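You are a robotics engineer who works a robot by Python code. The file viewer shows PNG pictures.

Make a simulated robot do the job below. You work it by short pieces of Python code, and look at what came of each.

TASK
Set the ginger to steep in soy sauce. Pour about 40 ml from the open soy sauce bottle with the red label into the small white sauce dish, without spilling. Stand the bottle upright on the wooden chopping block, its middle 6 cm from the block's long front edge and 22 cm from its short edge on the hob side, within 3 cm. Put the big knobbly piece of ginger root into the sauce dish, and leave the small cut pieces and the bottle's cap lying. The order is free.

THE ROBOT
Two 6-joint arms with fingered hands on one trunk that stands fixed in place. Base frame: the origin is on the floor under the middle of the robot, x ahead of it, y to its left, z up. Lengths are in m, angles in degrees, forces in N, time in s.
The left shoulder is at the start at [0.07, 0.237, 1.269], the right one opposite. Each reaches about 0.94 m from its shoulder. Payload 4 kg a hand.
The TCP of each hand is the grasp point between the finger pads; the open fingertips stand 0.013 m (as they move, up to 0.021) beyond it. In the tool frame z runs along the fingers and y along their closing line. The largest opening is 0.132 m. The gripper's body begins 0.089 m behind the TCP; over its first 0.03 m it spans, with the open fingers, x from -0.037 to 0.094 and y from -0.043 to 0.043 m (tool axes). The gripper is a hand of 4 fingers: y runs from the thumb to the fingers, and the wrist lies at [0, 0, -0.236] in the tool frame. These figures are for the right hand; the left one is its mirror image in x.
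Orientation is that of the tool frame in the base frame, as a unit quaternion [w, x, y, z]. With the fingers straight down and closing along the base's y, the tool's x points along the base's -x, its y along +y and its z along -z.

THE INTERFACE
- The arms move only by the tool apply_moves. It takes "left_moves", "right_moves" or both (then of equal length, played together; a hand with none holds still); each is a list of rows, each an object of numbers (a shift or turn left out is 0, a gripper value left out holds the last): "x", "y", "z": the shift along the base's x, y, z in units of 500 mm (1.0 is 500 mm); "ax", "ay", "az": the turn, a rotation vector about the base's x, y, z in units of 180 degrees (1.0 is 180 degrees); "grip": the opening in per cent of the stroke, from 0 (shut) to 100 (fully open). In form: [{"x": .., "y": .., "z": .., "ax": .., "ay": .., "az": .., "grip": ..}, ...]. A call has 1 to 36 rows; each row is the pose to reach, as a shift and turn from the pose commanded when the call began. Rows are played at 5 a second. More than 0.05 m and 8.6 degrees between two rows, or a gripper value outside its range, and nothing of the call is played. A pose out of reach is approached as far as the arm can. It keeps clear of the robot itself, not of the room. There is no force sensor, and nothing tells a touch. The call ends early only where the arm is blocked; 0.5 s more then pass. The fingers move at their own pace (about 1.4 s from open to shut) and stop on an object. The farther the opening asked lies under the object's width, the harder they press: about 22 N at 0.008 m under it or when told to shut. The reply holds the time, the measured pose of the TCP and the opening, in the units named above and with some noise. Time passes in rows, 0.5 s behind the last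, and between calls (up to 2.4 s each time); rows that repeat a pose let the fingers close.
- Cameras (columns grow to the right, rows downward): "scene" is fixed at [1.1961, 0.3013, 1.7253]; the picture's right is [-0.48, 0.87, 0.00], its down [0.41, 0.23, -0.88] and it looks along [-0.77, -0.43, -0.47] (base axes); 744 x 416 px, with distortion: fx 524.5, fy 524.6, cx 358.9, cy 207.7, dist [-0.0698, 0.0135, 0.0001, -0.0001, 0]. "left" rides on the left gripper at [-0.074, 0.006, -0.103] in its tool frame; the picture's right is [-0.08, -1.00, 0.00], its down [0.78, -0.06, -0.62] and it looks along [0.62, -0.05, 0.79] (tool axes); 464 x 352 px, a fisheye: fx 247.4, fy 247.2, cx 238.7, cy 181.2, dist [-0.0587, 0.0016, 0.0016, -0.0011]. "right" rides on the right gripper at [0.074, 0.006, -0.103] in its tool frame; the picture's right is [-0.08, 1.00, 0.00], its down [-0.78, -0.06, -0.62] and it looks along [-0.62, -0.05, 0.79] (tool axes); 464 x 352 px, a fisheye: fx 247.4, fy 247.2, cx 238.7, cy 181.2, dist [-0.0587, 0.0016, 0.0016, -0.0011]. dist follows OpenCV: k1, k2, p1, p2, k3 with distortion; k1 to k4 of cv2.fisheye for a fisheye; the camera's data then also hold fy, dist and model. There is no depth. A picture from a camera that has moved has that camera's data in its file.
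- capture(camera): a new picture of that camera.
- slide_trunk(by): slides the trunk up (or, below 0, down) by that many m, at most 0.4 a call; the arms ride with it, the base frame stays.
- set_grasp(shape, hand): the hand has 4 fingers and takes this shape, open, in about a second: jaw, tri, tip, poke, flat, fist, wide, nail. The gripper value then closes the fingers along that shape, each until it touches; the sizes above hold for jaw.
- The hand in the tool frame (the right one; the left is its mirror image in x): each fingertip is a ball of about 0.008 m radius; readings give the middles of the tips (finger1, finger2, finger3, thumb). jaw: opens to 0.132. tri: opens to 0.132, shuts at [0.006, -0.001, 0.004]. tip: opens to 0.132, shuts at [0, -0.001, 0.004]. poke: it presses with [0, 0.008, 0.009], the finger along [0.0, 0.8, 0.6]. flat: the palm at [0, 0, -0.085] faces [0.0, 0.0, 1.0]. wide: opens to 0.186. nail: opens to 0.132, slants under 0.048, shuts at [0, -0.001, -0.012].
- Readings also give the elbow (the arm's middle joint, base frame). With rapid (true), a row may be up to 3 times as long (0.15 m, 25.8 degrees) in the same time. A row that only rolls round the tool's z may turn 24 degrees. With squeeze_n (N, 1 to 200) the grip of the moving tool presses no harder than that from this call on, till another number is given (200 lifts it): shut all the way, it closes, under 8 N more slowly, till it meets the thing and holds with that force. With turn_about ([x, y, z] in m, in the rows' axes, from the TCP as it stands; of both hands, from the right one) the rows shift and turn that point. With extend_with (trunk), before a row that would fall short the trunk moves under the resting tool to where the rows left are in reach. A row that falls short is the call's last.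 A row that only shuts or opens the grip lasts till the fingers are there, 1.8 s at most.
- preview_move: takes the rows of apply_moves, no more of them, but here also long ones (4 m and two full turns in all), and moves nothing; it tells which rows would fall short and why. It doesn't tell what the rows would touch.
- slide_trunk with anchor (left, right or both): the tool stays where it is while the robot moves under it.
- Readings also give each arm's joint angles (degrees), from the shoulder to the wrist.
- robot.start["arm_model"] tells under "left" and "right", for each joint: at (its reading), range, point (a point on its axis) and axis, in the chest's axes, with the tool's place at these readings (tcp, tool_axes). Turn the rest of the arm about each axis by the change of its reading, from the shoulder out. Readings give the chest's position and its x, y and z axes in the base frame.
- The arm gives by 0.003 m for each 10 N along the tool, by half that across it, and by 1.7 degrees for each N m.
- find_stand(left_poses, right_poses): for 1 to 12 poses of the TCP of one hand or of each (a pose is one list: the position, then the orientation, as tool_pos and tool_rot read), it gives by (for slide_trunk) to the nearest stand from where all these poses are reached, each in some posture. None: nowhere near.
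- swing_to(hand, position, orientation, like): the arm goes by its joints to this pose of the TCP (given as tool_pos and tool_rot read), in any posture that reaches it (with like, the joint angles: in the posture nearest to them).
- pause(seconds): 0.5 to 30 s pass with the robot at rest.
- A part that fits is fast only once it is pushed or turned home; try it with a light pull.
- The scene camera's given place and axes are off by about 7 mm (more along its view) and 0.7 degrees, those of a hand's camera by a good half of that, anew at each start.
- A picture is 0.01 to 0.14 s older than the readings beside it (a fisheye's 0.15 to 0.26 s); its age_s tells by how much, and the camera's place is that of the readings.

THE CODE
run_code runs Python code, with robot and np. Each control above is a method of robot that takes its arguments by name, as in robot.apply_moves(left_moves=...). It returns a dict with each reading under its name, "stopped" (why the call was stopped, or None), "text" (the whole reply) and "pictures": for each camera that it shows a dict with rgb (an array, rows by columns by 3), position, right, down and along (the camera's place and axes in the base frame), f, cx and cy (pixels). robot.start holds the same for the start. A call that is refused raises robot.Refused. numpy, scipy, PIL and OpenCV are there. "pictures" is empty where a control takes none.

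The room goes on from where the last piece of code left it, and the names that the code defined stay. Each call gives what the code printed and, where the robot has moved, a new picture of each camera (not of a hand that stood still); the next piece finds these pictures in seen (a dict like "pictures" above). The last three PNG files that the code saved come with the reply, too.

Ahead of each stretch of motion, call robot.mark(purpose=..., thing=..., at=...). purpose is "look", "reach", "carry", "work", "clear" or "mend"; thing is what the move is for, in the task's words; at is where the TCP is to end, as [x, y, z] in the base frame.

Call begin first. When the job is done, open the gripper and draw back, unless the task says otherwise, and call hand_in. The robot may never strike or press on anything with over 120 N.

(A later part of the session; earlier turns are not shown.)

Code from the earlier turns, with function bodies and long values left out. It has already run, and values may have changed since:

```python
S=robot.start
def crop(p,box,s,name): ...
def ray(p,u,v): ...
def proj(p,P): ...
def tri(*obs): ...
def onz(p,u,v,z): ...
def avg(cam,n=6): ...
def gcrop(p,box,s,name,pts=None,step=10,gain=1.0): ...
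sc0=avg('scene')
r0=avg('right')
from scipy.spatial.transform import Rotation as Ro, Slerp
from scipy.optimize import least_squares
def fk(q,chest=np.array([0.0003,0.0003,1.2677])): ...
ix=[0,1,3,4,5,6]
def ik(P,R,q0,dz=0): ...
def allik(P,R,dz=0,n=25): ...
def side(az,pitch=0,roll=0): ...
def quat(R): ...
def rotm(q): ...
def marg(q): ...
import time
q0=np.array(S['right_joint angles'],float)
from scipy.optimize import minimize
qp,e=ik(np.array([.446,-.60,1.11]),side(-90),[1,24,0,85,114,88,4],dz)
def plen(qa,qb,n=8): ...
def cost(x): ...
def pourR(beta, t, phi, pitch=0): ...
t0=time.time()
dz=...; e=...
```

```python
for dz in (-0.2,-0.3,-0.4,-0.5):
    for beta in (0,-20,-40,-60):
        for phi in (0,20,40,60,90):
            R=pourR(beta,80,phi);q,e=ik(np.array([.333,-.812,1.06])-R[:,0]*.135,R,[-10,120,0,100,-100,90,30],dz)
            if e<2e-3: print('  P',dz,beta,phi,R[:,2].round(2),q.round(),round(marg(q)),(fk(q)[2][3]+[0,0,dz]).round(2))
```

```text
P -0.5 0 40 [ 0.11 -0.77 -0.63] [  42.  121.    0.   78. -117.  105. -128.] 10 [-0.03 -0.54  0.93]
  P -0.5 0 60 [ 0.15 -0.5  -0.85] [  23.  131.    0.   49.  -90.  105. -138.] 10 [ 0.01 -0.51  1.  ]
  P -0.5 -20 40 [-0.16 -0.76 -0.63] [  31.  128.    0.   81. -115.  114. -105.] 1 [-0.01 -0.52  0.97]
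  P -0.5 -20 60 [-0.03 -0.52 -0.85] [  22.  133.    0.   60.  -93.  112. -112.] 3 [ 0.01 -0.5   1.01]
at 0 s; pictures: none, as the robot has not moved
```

```python
robot.mark(purpose="reach",thing="soy sauce bottle",at=[0.446,-0.728,1.04])
r=robot.slide_trunk(by=0.18);print(r['text'])
r1=avg('right');sc1=avg('scene')
gcrop(r1,(40,40,270,250),5,'a.png',gain=1.2)
```

```text
time: 2.8
left_tool_pos: [0.4344, 0.3697, 1.3967]
left_tool_rot: [0.0, 0.002, 1.0, -0.001]
left_grip_width: 0.1319
left_shape: jaw
left_fingertips: [[-0.0231, 0.0737, 0.0043], [0.0, 0.074, 0.0048], [0.0233, 0.0743, 0.0044], [0.0006, -0.0762, 0.0039]]
left_joint angles: [-3.0, 146.6, 0.0, 115.0, -36.7, 66.4, -75.5]
left_elbow: [0.1184, 0.4364, 1.7439]
right_tool_pos: [0.3792, -0.4401, 1.4345]
right_tool_rot: [0.0, 0.0, 1.0, 0.0]
right_grip_width: 0.1321
right_shape: jaw
right_fingertips: [[0.0233, 0.0738, 0.0052], [0.0002, 0.074, 0.0054], [-0.0233, 0.0743, 0.0051], [-0.0001, -0.0748, 0.0044]]
right_joint angles: [14.5, 124.2, 0.0, 114.5, -53.2, 90.1, 110.1]
right_elbow: [0.05, -0.5351, 1.6518]
trunk travel left (down, up): [-0.932, 0.008]
chest position: [0.001, 0.0001, 1.4486]
chest axes: [[1.0, 0.0002, -0.0005], [-0.0002, 1.0, 0.0001], [0.0005, -0.0001, 1.0]]
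at 3 s; pictures: scene, right, left, a.png
```

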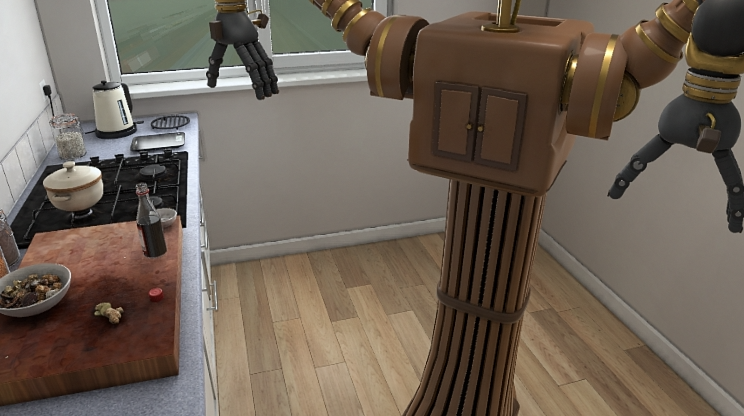

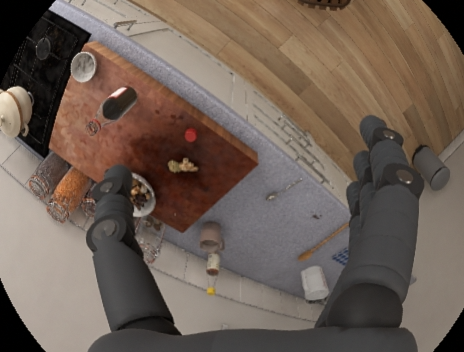

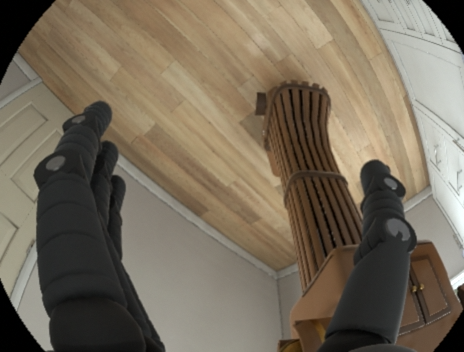

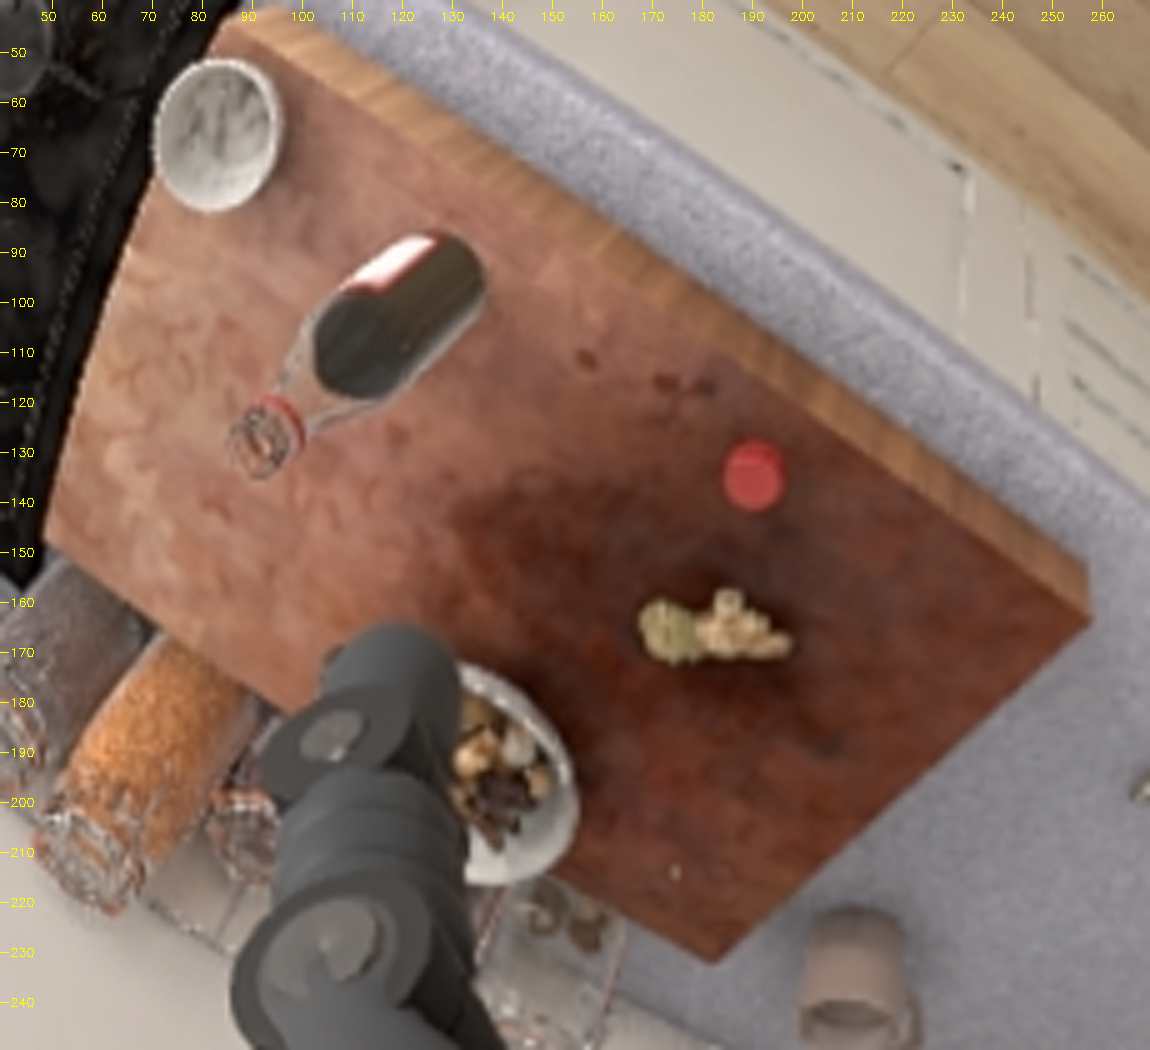

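```python
Ppre=np.array([.446,-.60,1.12])
qp,e=ik(Ppre,side(-90),[1,24,0,85,114,88,4],0.18);print(qp,e)
try:
    r=robot.swing_to(hand='right',position=Ppre.tolist(),orientation=quat(side(-90)),like=qp.tolist());print(r['text'])
    r2=avg('right');sc2=avg('scene')
    gcrop(r2,(150,0,400,260),4,'a.png',gain=1.2)
except robot.Refused as ex: print('refused',ex)
```

```text
[  0.2795  21.0915   0.      96.0235 110.9913  92.1624  -5.9207] 4.117673985139388e-15
time: 8.9
left_tool_pos: [0.4348, 0.3697, 1.3964]
left_tool_rot: [0.001, 0.002, 1.0, -0.001]
left_grip_width: 0.1319
left_shape: jaw
left_fingertips: [[-0.0231, 0.0737, 0.0043], [0.0, 0.074, 0.0048], [0.0233, 0.0743, 0.0044], [0.0006, -0.0762, 0.0039]]
left_joint angles: [-2.9, 146.7, 0.0, 114.9, -36.6, 66.5, -75.5]
left_elbow: [0.1161, 0.436, 1.7486]
right_tool_pos: [0.4465, -0.5997, 1.1204]
right_tool_rot: [0.501, 0.501, -0.499, 0.5]
right_grip_width: 0.1322
right_shape: jaw
right_fingertips: [[0.0233, 0.0738, 0.0052], [0.0002, 0.074, 0.0054], [-0.0233, 0.0743, 0.0051], [-0.0001, -0.0748, 0.0044]]
right_joint angles: [0.2, 21.1, 0.0, 96.1, 110.9, 92.2, -6.0]
right_elbow: [0.1041, -0.3676, 1.1129]
trunk travel left (down, up): [-0.932, 0.008]
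chest position: [0.0007, 0.0002, 1.4486]
chest axes: [[1.0, 0.0002, -0.0002], [-0.0002, 1.0, 0.0], [0.0002, 0.0, 1.0]]
at 9 s; pictures: scene, right, a.png
```

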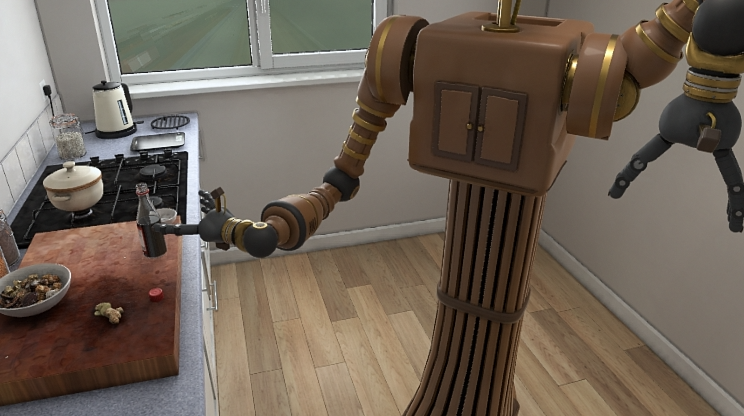

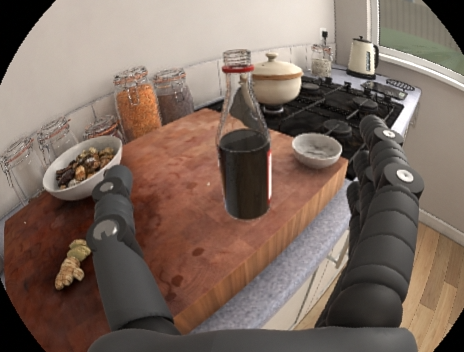

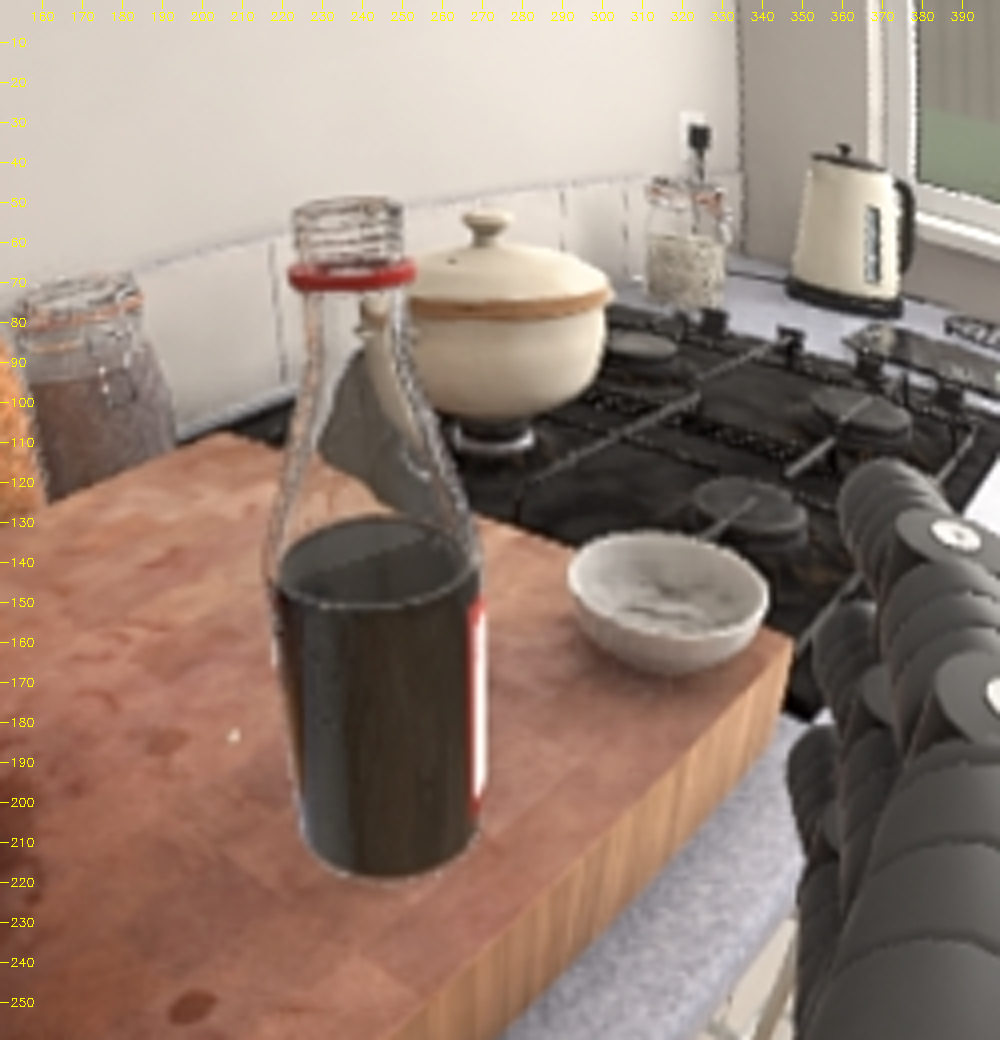

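```python
gcrop(r2,(200,40,290,135),11,'a.png',gain=1.1,step=5)
gcrop(r2,(200,120,290,228),10,'b.png',gain=1.3,step=5)
gcrop(r2,(283,122,355,180),15,'c.png',gain=0.9,step=5)
```

```text
at 9 s; pictures: a.png, b.png, c.png
```

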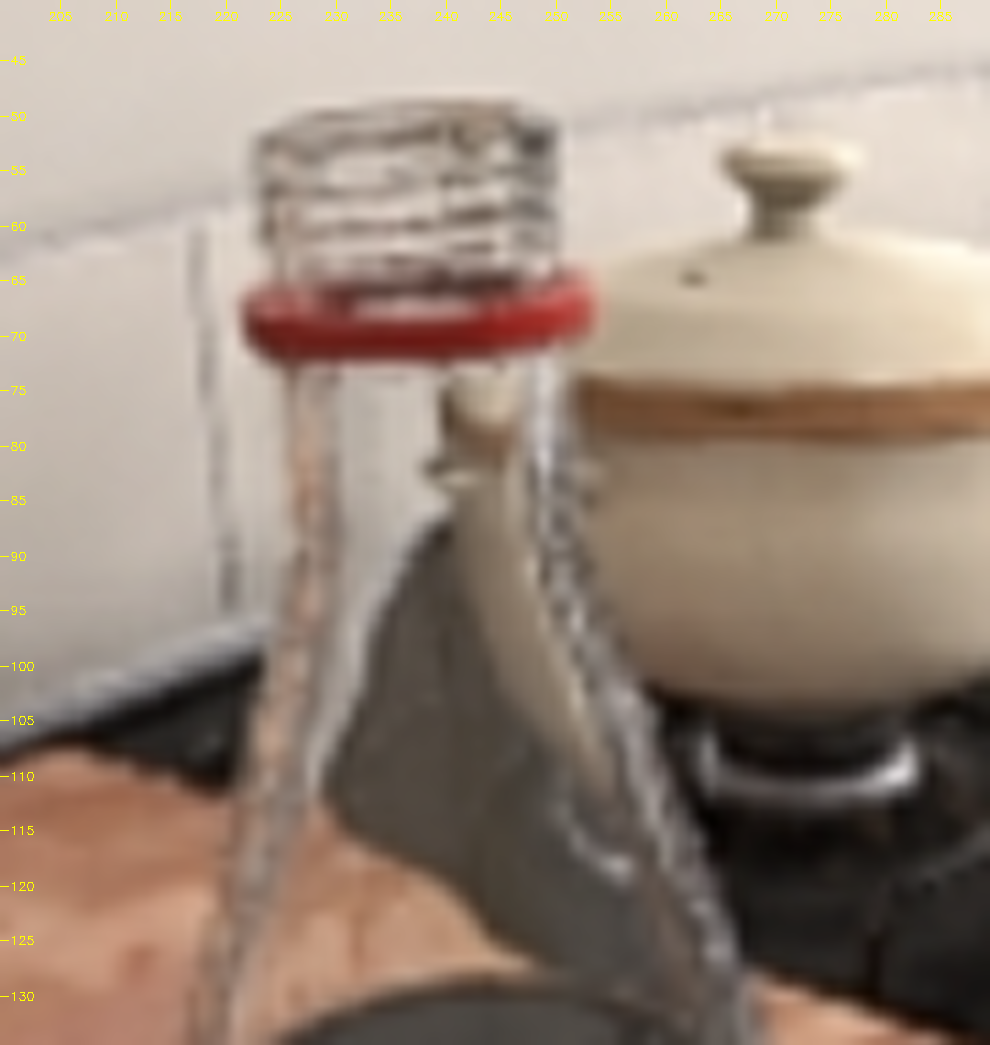

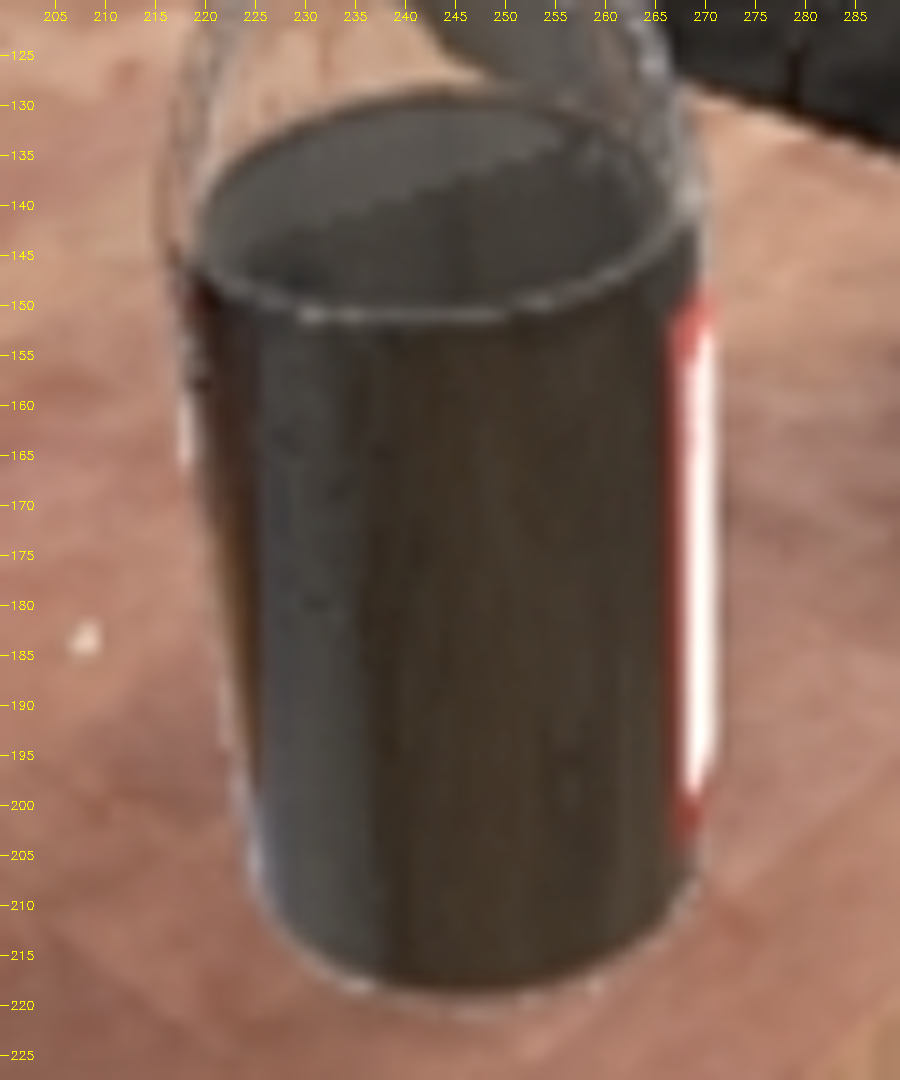

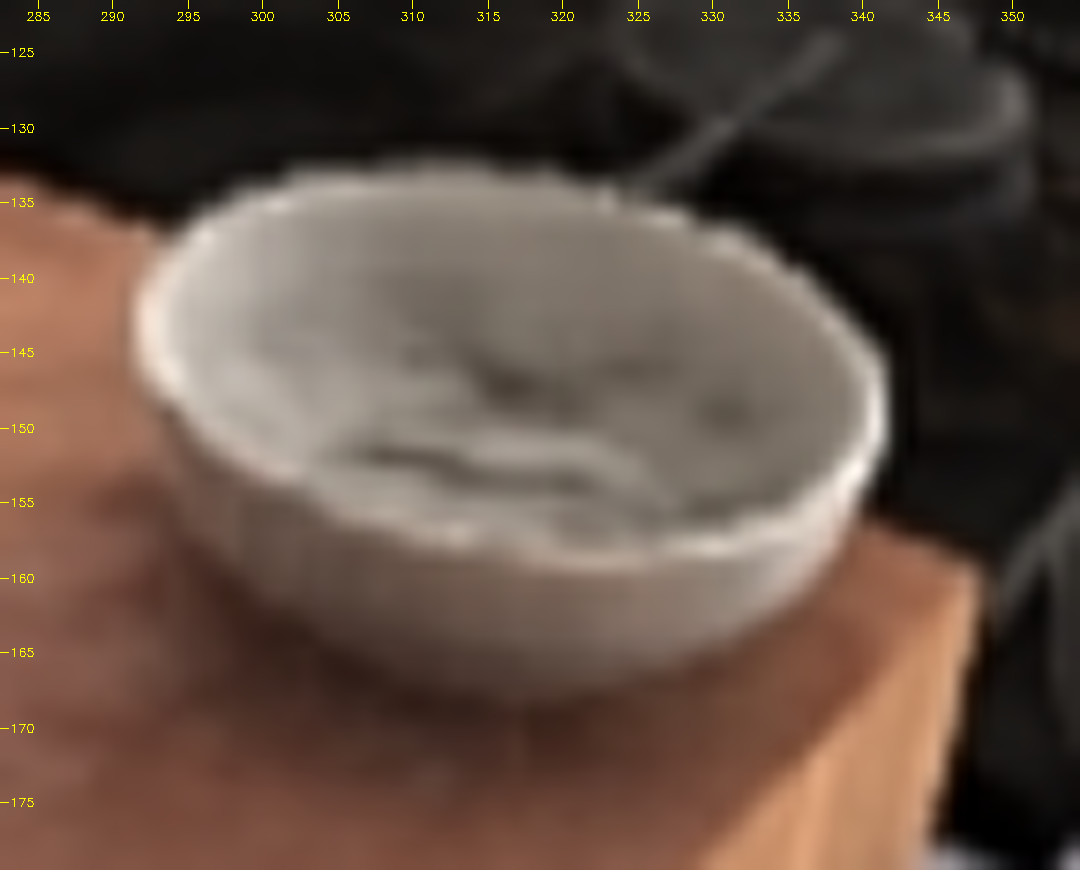

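```python
gcrop(r2,(40,228,105,300),15,'a.png',gain=1.2,step=5)
gcrop(r2,(0,95,240,320),5,'b.png',gain=1.2,step=10)
gcrop(r1,(62,35,145,142),10,'c.png',gain=1.1,step=5)
```

```text
at 9 s; pictures: a.png, b.png, c.png
```

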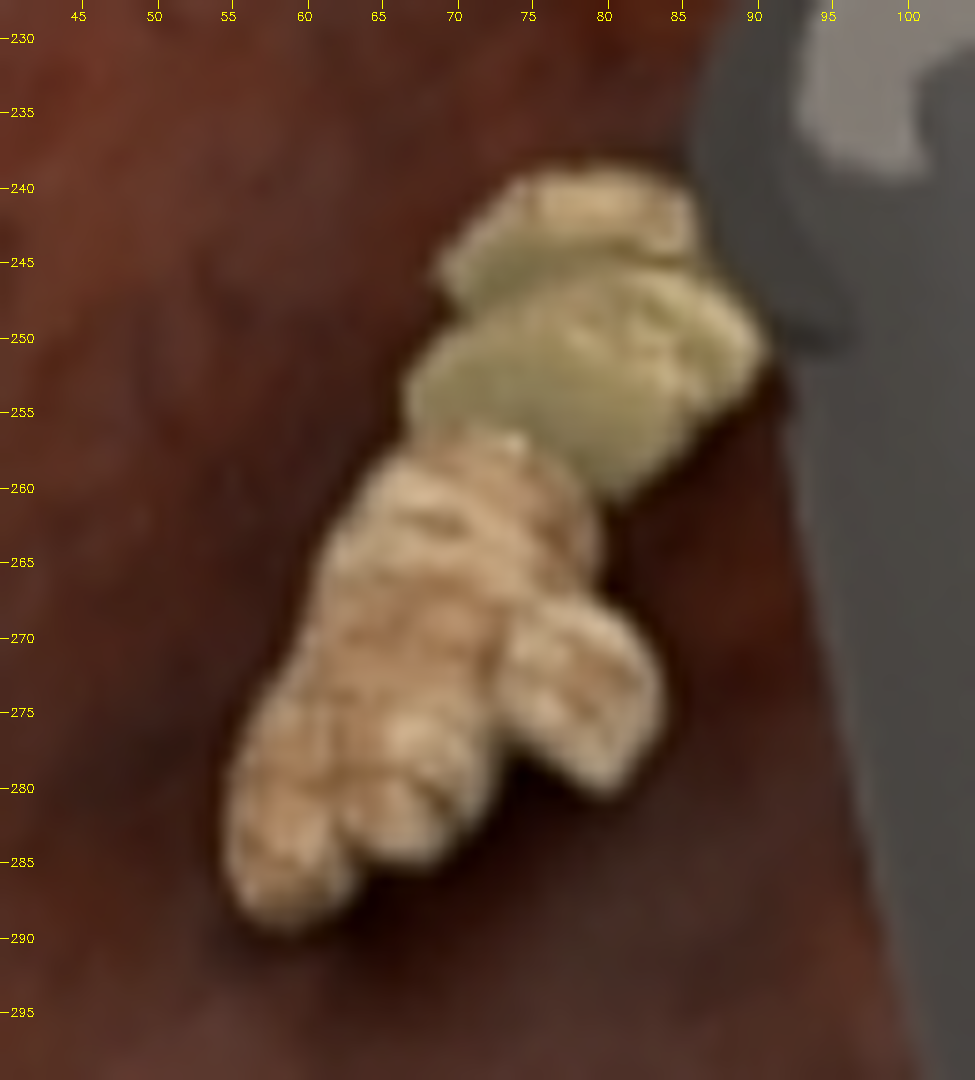

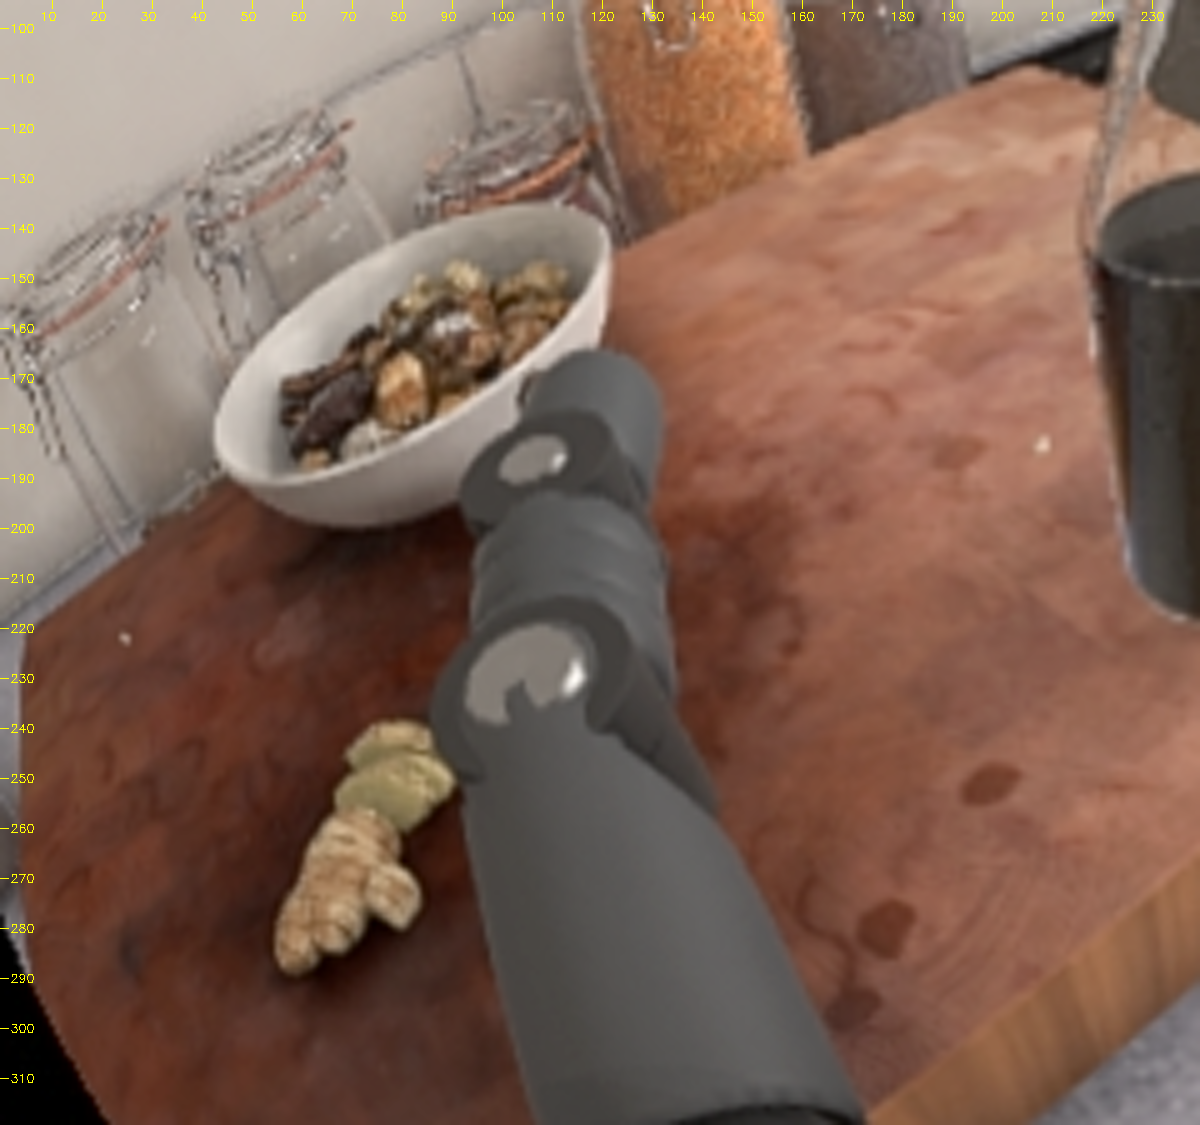

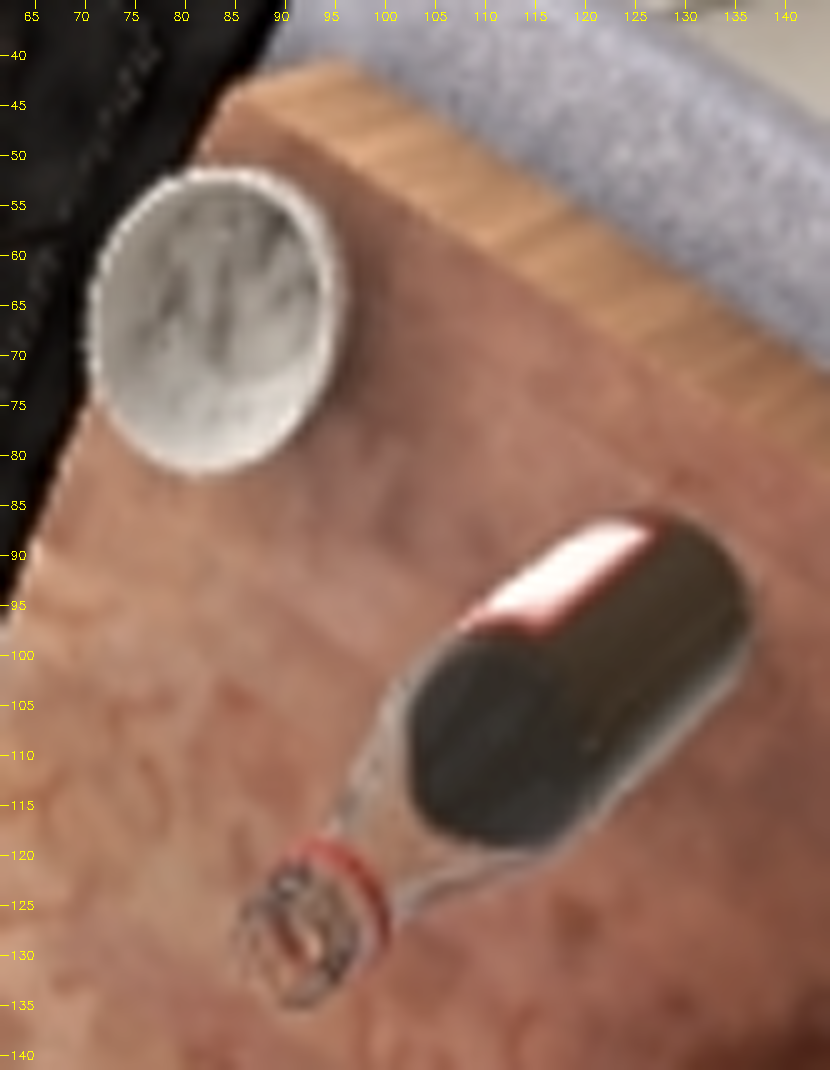

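```python
V={'s':sc0,'0':r0,'1':r1,'2':r2}
L={
'chf':(1,{'s':(178.5,215),'0':(42,60),'1':(84.8,43.7),'2':(347.8,159.5)}),
'cnf':(1,{'s':(173.3,353.5),'0':(263,208),'1':(257.7,163.5)}),
'chb':(1,{'s':(35,233.3),'0':(20.5,179),'1':(48.3,147.5),'2':(205.5,107.5)}),
'cnb':(1,{'0':(175,273),'1':(182,232.3),'2':(4.5,220)}),
'crA':(0,{'s':(124.2,257),'2':(208,183.3)}),
'crB':(0,{'s':(6.3,356.7),'0':(164.7,256.7),'1':(174.7,214),'2':(24.6,222)}),
'st1':(1,{'s':(156.8,271.5),'0':(132,145.5),'1':(157,111.5),'2':(197.5,251)}),
'st2':(1,{'s':(162,280.3),'0':(152.3,152.3),'1':(172.7,116),'2':(177,280)}),
'st3':(1,{'s':(120.3,237),'0':(89.5,162),'1':(119.3,126.3),'2':(191,185)}),
'cap':(0,{'s':(155,291.5),'0':(175.5,178.3),'1':(190.3,136)}),
'mouth':(0,{'s':(141,185),'0':(39.5,188.5),'1':(91,129.5),'2':(236.3,51.5)}),
'liq':(0,{'s':(148.5,219.5),'0':(70,150.5),'1':(112.5,108.3),'2':(243.3,139.5)}),
'dish':(0,{'s':(162,213.5),'0':(39.3,90.3),'1':(83,66.7),'2':(316.5,145.3)}),
'pot':(0,{'s':(68.5,164.3),'2':(271,54)}),
}
def corr(p,c):
    M=np.stack([p['right'],p['down'],p['along']],1)
    U,_,Wt=np.linalg.svd(M);M=U@Wt
    q=dict(p);q['position']=p['position']+M@c[:3];M2=M@Ro.from_rotvec(c[3:]).as_matrix()
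    q['right'],q['down'],q['along']=M2.T;return q
def ba(V,L):
    names=list(L)
    X0=np.array([tri(*[(V[k],*uv) for k,uv in L[n][1].items()])[0] for n in names])
    def f(x,verb=False):
        cs,ch,zb=x[:6],x[6:12],x[12];X=x[13:].reshape(-1,3)
        W={k:corr(p,cs if k=='s' else ch) for k,p in V.items()}
        r=[cs[:3]/np.array([.005,.005,.008]),cs[3:]/np.radians(.5),ch[:3]/.003,ch[3:]/np.radians(.3)]
        for n,P in zip(names,X):
            for k,uv in L[n][1].items():
                d=proj(W[k],P)[0]-uv;r.append(d/.5)
                if verb and np.abs(d).max()>.8: print('  res',n,k,d)
            if L[n][0]: r.append([(P[2]-zb)/.0005])
        r.append((X[names.index('mouth')]-X[names.index('liq')])[:2]/.0005)
        return np.concatenate(r)
    s=least_squares(f,np.r_[np.zeros(12),.975,X0.ravel()],loss='soft_l1',x_scale=.01)
    f(s.x,True);x=s.x
    print('scene',x[:3],np.degrees(x[3:6]),'hand',x[6:9],np.degrees(x[9:12]),'zb',x[12],'cost',s.cost)
    X=dict(zip(names,x[13:].reshape(-1,3)))
    for n in names: print(n,X[n])
    return x[:6],x[6:12],x[12],X
cs,ch,zb,X=ba(V,L)
e_=X['cnf']-X['chf'];print(np.linalg.norm(e_));e_[2]=0;e_/=np.linalg.norm(e_);n_=np.array([e_[1],-e_[0],0])
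print(e_,n_,(X['chb']-X['chf'])@e_,(X['chb']-X['chf'])@n_,(X['cnb']-X['chf'])@e_,(X['cnb']-X['chf'])@n_)
print('bottle',(X['liq']-X['chf'])@e_,(X['liq']-X['chf'])@n_,'target',X['chf']+.22*e_+.06*n_)
```

```text
res chf 2 [-1.0329 -0.1289]
  res chb 2 [-1.3388  0.0951]
  res cnb 2 [0.7266 0.8628]
  res st3 s [-3.8433 25.3027]
  res liq 1 [-0.8213  0.7441]
  res liq 2 [0.0765 0.862 ]
scene [-0.002  -0.0015  0.0066] [-0.4949 -0.1172  0.006 ] hand [-0.0034  0.0003 -0.0023] [-0.1743  0.1806  0.1031] zb 0.9687237192186481 cost 76.4863892269605
chf [ 0.2716 -0.8295  0.9687]
cnf [ 0.6934 -0.4109  0.9685]
chb [ 0.5522 -1.1143  0.9687]
cnb [ 0.9762 -0.6957  0.9688]
crA [ 0.5068 -0.7848  0.9697]
crB [ 0.8764 -0.697   0.9706]
st1 [ 0.5085 -0.6606  0.9686]
st2 [ 0.5279 -0.6207  0.9686]
st3 [ 0.5327 -0.7836  0.969 ]
cap [ 0.5825 -0.581   0.9856]
mouth [ 0.448  -0.7309  1.1663]
liq [ 0.4479 -0.7308  1.0682]
dish [ 0.3324 -0.8272  1.0009]
pot [ 0.3613 -1.182   1.0941]
0.5943028598228843
[0.7098 0.7044 0.    ] [ 0.7044 -0.7098  0.    ] -0.0013862384406138197 0.39980545493046826 0.5944412439887151 0.40138753326545207
bottle 0.1946828822066142 0.05417782018330122 target [ 0.47   -0.7171  0.9687]
at 9 s; pictures: none, as the robot has not moved
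```

```python
L['st3'][1]['s']=(116,262.3)
cs,ch,zb,X=ba(V,L)
e_=X['cnf']-X['chf'];e_[2]=0;e_/=np.linalg.norm(e_);n_=np.array([e_[1],-e_[0],0])
TGT=X['chf']+.22*e_+.06*n_;print('target',TGT)
W={k:corr(p,cs if k=='s' else ch) for k,p in V.items()}
B=X['liq'].copy();B[2]=zb
def silh(p,u,v,C):
    # closest approach of the ray to the vertical axis through C: (height, radius)
    o,d=ray(p,u,v);t=((C-o)[:2]@d[:2])/(d[:2]@d[:2]);Q=o+t*d
    return round(Q[2]-zb,4),round(float(np.cross(d[:2],(Q-C)[:2])/np.linalg.norm(d[:2])),4)
for l,r_ in [((222.5,53),(250,51)),((221.7,68.5),(253.3,67)),((225.3,75),(251,74)),((226,85),(252.7,84)),((224.7,95),(255.5,94)),((222.7,105),(259.5,104)),((220.3,115),(263.3,113)),((217.5,127),(267.5,125)),((215.3,141),(270.2,138)),((217.7,162),(271.3,160)),((221.3,188),(271.2,186)),((224.3,206),(269.8,205))]:
    print(silh(W['2'],*l,B),silh(W['2'],*r_,B))
print('inner')
for l,r_ in [((229.7,75),(247,74)),((230.3,85),(248,84)),((229,97),(251,96)),((226,110),(256.5,109)),((222.3,127),(263.5,125)),((219.2,142),(267,138.5))]:
    print(silh(W['2'],*l,B),silh(W['2'],*r_,B))
def circ(C,r,z,n=60):
    a=np.linspace(0,2*np.pi,n,endpoint=False);return np.stack([C[0]+r*np.cos(a),C[1]+r*np.sin(a),np.full(n,z)],1)
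def fitcirc(obs,x0,fix=None):
    def f(x):
        r=[]
        for p,pts in obs:
            c=proj(p,circ(x,x[3],x[2],720))
            for u in pts:
                d=np.linalg.norm(c-u,axis=1);i=d.argmin();t=c[(i+1)%720]-c[i-1];t/=np.linalg.norm(t)
                r.append(np.cross(t,u-c[i]))
        if fix is not None: r+=list((x[:2]-fix[:2])/.0002)
        return np.array(r)
    s=least_squares(f,x0,x_scale=.001,diff_step=1e-4);return s.x,np.sqrt(np.mean(s.fun**2))
rim2=[(291.6,143),(294,136.8),(300,133.4),(310,132.4),(320,133.4),(330,136.4),(337,140.8),(341.6,149),(339.5,154.5),(330,158.6),(321,159.4),(310,157.8),(300,153.6),(294,149)]
rim1=[(70.3,68),(72.5,58),(78,52.5),(85,51.2),(91,53.5),(95.4,62),(94.5,71),(89,79.3),(82,81.9),(75,79),(71.3,73.5)]
rim0=[(26.8,88),(29,78),(35,72),(41,70.8),(52,92),(49,103),(41,109.4),(33,105.5),(28.5,97)]
print('dish',fitcirc([(W['2'],rim2),(W['1'],rim1),(W['0'],rim0)],[*X['dish'],.04]))
liq2=[(219.2,142),(224,134.5),(235,130),(245,128.7),(255,129.8),(263,133.2),(267,139),(262,145.7),(253,149.8),(242,151),(231,150.6),(223,147.6)]
print('liq',fitcirc([(W['2'],liq2)],[*X['liq'],.027],fix=B))
bot2=[(226,209.5),(230,214.6),(236,217.5),(246,218.7),(256,217),(263,213.7),(268,208.5)]
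print('bottom',fitcirc([(W['2'],bot2)],[*B,.027],fix=B))
```

```text
res chf 2 [-0.9927 -0.0902]
  res chb 2 [-1.1762  0.1461]
  res cnb 2 [0.8248 0.8558]
  res liq 2 [0.0928 0.8699]
scene [-0.0021 -0.0012  0.007 ] [-0.482  -0.1106  0.0165] hand [-0.0032  0.0003 -0.0024] [-0.1694  0.161   0.0954] zb 0.9684852258475952 cost 19.31953798663572
chf [ 0.2712 -0.8299  0.9685]
cnf [ 0.6933 -0.4109  0.9684]
chb [ 0.5519 -1.1146  0.9685]
cnb [ 0.9765 -0.6959  0.9686]
crA [ 0.5067 -0.7845  0.97  ]
crB [ 0.8761 -0.6968  0.9707]
st1 [ 0.5085 -0.6607  0.9685]
st2 [ 0.5279 -0.6207  0.9684]
st3 [ 0.5333 -0.7846  0.9685]
cap [ 0.5823 -0.581   0.9857]
mouth [ 0.4479 -0.7308  1.1664]
liq [ 0.4478 -0.7307  1.0683]
dish [ 0.3323 -0.8272  1.001 ]
pot [ 0.3614 -1.1811  1.0944]
target [ 0.4696 -0.7174  0.9685]
(np.float64(0.1976), 0.0129) (np.float64(0.1975), -0.0129)
(np.float64(0.1819), 0.0151) (np.float64(0.181), -0.0149)
(np.float64(0.1748), 0.0123) (np.float64(0.1738), -0.0123)
(np.float64(0.1643), 0.0126) (np.float64(0.1633), -0.0134)
(np.float64(0.1539), 0.0149) (np.float64(0.1526), -0.0155)
(np.float64(0.1434), 0.018) (np.float64(0.1416), -0.019)
(np.float64(0.1329), 0.0215) (np.float64(0.1316), -0.0225)
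(np.float64(0.1198), 0.0259) (np.float64(0.118), -0.0265)
(np.float64(0.1039), 0.0302) (np.float64(0.1025), -0.0291)
(np.float64(0.0769), 0.0309) (np.float64(0.0742), -0.0301)
(np.float64(0.0388), 0.0313) (np.float64(0.0361), -0.0301)
(np.float64(0.0082), 0.0312) (np.float64(0.0036), -0.0286)
inner
(np.float64(0.1743), 0.0081) (np.float64(0.174), -0.0085)
(np.float64(0.1638), 0.0085) (np.float64(0.1635), -0.0088)
(np.float64(0.1512), 0.0109) (np.float64(0.1505), -0.011)
(np.float64(0.1375), 0.0152) (np.float64(0.1361), -0.0158)
(np.float64(0.1189), 0.021) (np.float64(0.1178), -0.0223)
(np.float64(0.1018), 0.0262) (np.float64(0.1017), -0.0256)
dish (array([ 0.3312, -0.8314,  0.9992,  0.0426]), np.float64(0.39356456733003686))
liq (array([ 0.4478, -0.7307,  1.0699,  0.0257]), np.float64(0.2523203032602048))
bottom (array([ 0.4478, -0.7307,  0.9777,  0.0304]), np.float64(0.4958283680106577))
at 9 s; pictures: none, as the robot has not moved
```

```python
cmdP=Ppre.copy();cmdR=side(-90)
def mkrows(poses):
    rows=[]
    for ps in poses:
        P,R=ps[0],ps[1];d=(np.array(P)-cmdP)/.5;a=Ro.from_matrix(R@cmdR.T).as_rotvec()/np.pi
        row=dict(zip(['x','y','z','ax','ay','az'],map(float,np.r_[d,a])))
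        if len(ps)>2 and ps[2] is not None: row['grip']=float(np.clip(ps[2]/.132*100,0,100))
        rows.append(row)
    return rows
def brief(r):
    print('t',r['time'],'stop',r['stopped'],'P',np.array(r['right_tool_pos']),'err',(np.array(r['right_tool_pos'])-cmdP).round(4),'rot err',np.degrees(Ro.from_matrix(rotm(r['right_tool_rot'])@cmdR.T).as_rotvec()).round(2),'w',r['right_grip_width'],'q',r['right_joint angles'],'chest',r['chest position'][2])
def go(poses,quiet=False,**kw):
    global cmdP,cmdR
    r=robot.apply_moves(right_moves=mkrows(poses),**kw)
    cmdP=np.array(poses[-1][0],float);cmdR=poses[-1][1]
    if not quiet or r['stopped']: brief(r)
    if r['stopped']: print(r['text'])
    return r
def prev(poses):
    r=robot.preview_move(right_moves=mkrows(poses));print(r['text'][:700])
def ease(n): 
    s=np.arange(1,n+1)/n;return .5-.5*np.cos(np.pi*s)
def bez(pts,s):
    pts=[np.array(p,float) for p in pts]
    while len(pts)>1: pts=[a*(1-s)+b*s for a,b in zip(pts[:-1],pts[1:])]
    return pts[0]
PG=np.array([.4468,-.7335,zb+.062])
poses=[(bez([Ppre,[.4468,-.66,1.04],PG],s),side(-90),.132-.037*s) for s in ease(10)]
prev(poses)
robot.mark(purpose="reach",thing="soy sauce bottle",at=PG.tolist())
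r=go(poses);print(r['right_fingertips'])
r3=avg('right');sc3=avg('scene')
gcrop(sc3,(110,170,250,280),7,'a.png',gain=1.3)
```

```text
every row is in reach
right fingertips at the last pose, as now bent (base frame): [[0.373, -0.738, 1.053], [0.373, -0.738, 1.03], [0.373, -0.738, 1.007], [0.522, -0.737, 1.03]]
t 11.4 stop None P [ 0.4469 -0.732   1.0308] err [0.0001 0.0015 0.0003] rot err [-0.06  0.06 -0.06] w 0.0948 q [5.8, 29.8, 0.0, 66.5, 117.6, 78.6, 14.7] chest 1.4486
[[0.0232, 0.0541, 0.0045], [0.0, 0.0544, 0.0049], [-0.0235, 0.0541, 0.005], [-0.0008, -0.057, 0.0042]]
at 11 s; pictures: scene, right, a.png
```

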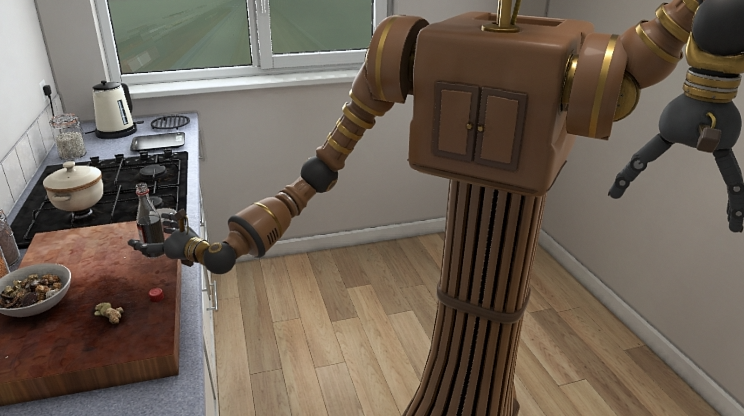

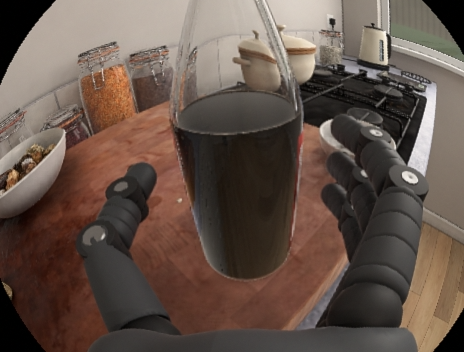

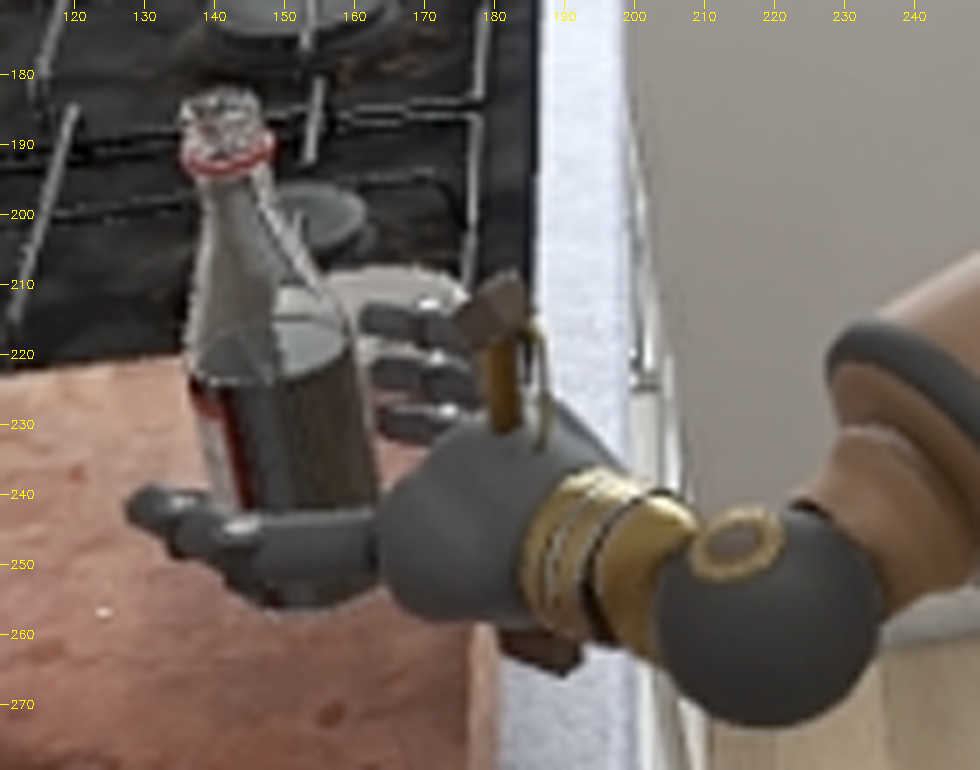

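```python
W['3']=corr(r3,ch)
pts=np.vstack([proj(W['3'],circ(B,.0257,1.0699,40)),proj(W['3'],circ(B,.0305,.9777,40)),proj(W['3'],circ(B,.0305,zb,40))])
gcrop(r3,(155,60,320,180),7,'a.png',gain=1.3,pts=pts)
gcrop(r3,(155,170,320,295),7,'b.png',gain=1.3,pts=pts)
gcrop(r3,(155,0,320,110),7,'c.png',gain=1.0)
```

```text
at 11 s; pictures: a.png, b.png, c.png
```

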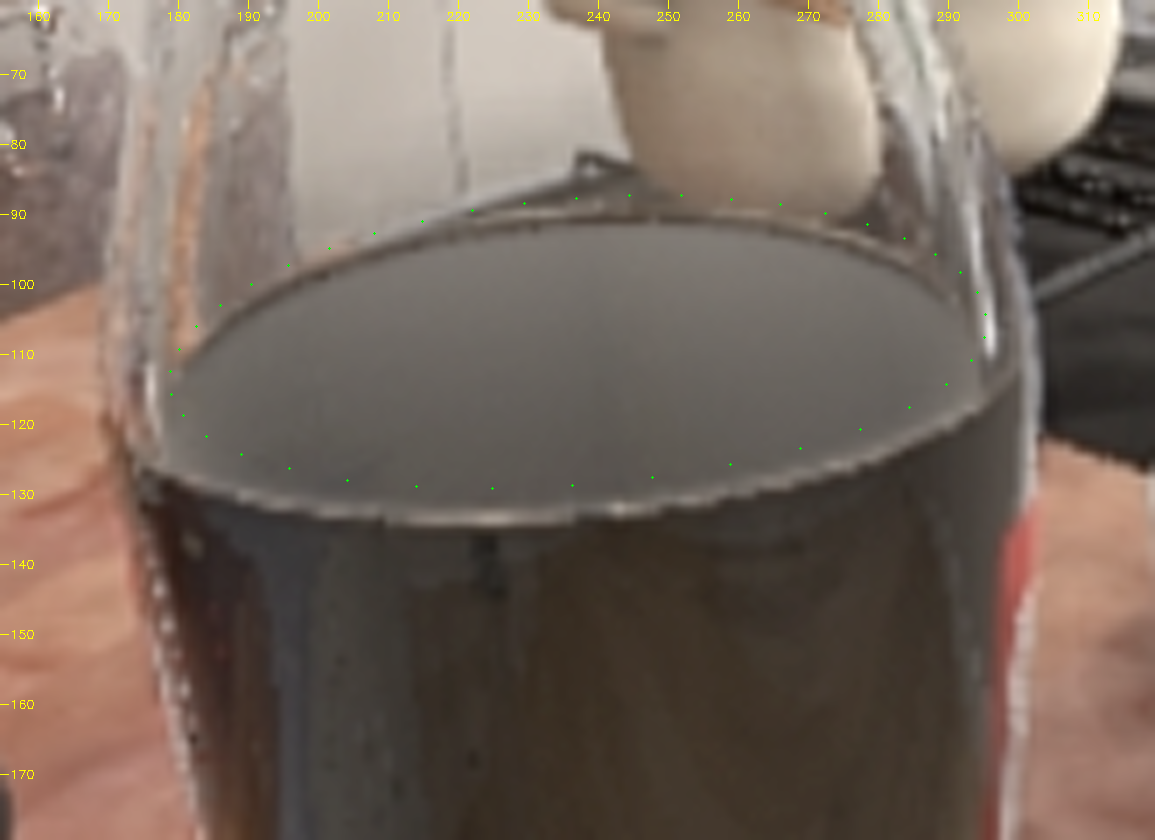

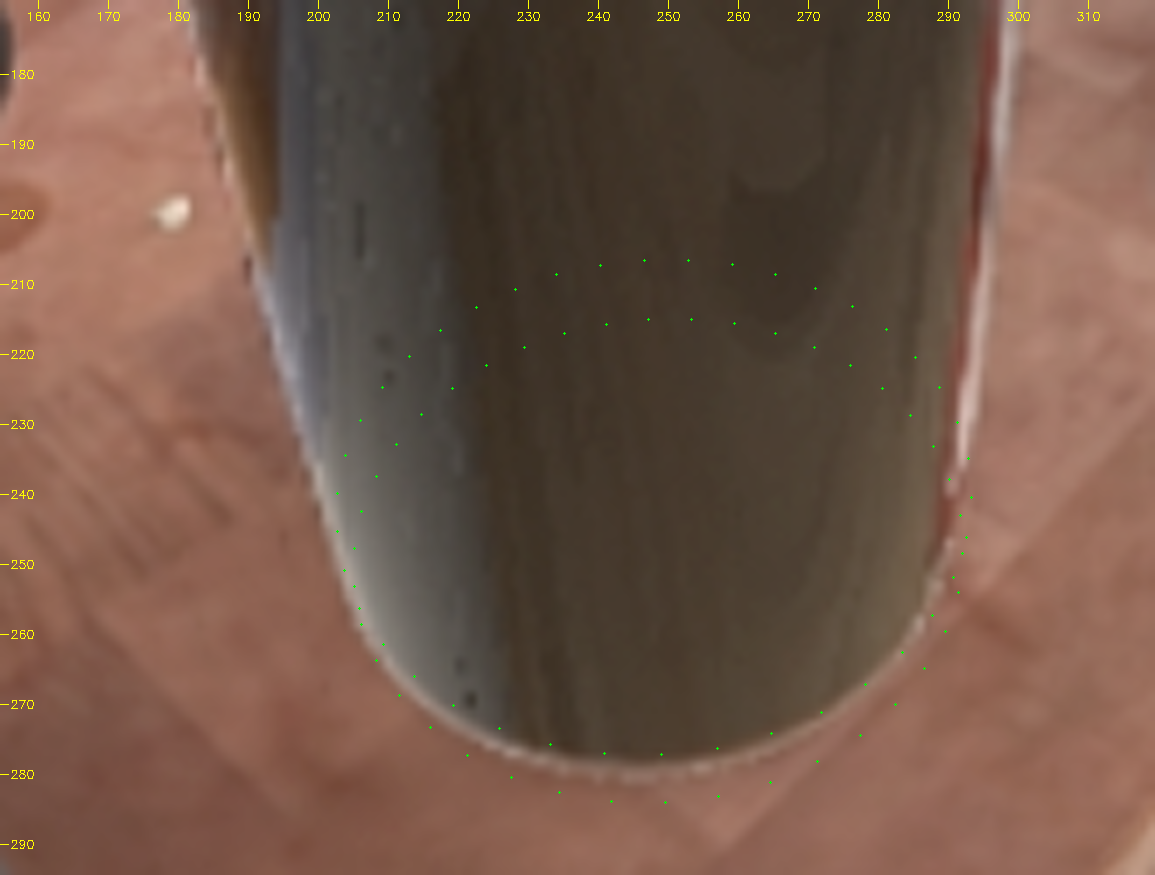

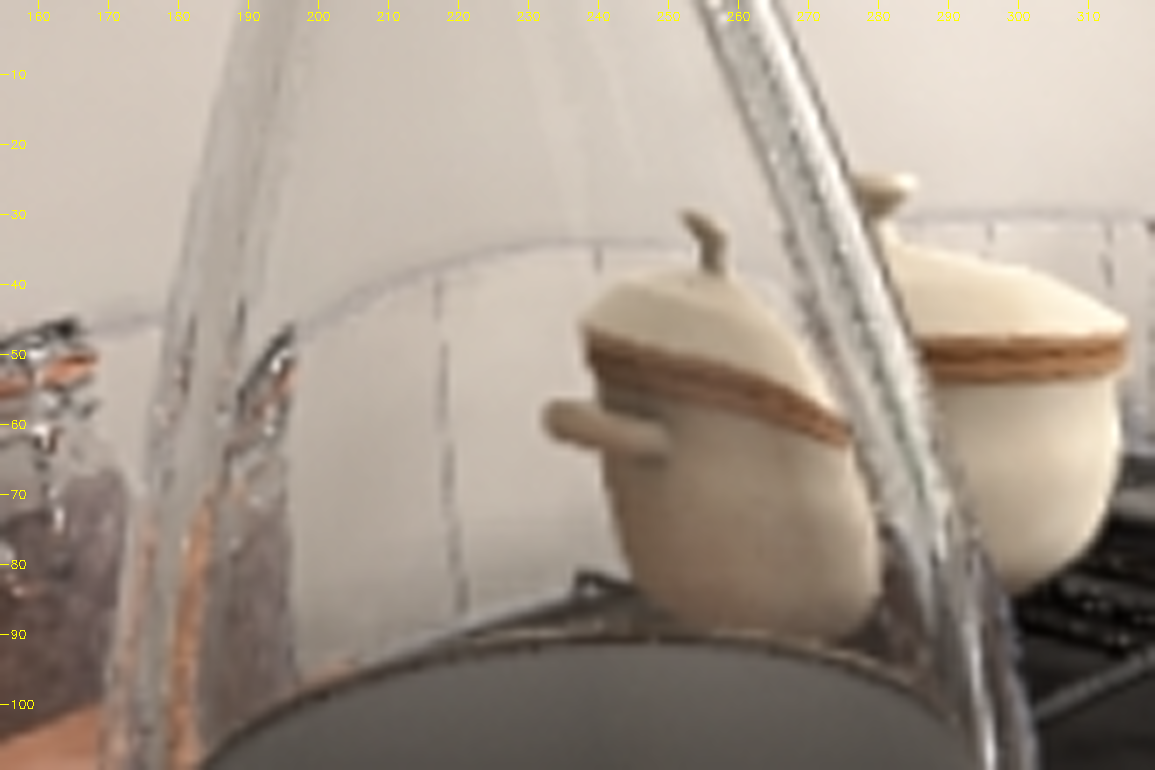

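```python
r=go([(PG,side(-90),0.0)]);print(r['right_fingertips'])
r4=avg('right');sc4=avg('scene');rd4=r
gcrop(r4,(130,0,350,300),3,'a.png',gain=1.3,pts=pts)
```

```text
t 13.8 stop None P [ 0.4462 -0.7348  1.0308] err [-0.0006 -0.0013  0.0003] rot err [-0.06  0.06  0.17] w 0.0527 q [5.8, 29.9, 0.0, 66.5, 117.7, 78.6, 14.7] chest 1.4484
[[0.023, 0.0328, 0.0049], [0.0009, 0.0332, 0.0057], [-0.0229, 0.0339, 0.0057], [-0.0003, -0.0373, 0.0031]]
at 14 s; pictures: scene, right, a.png
```

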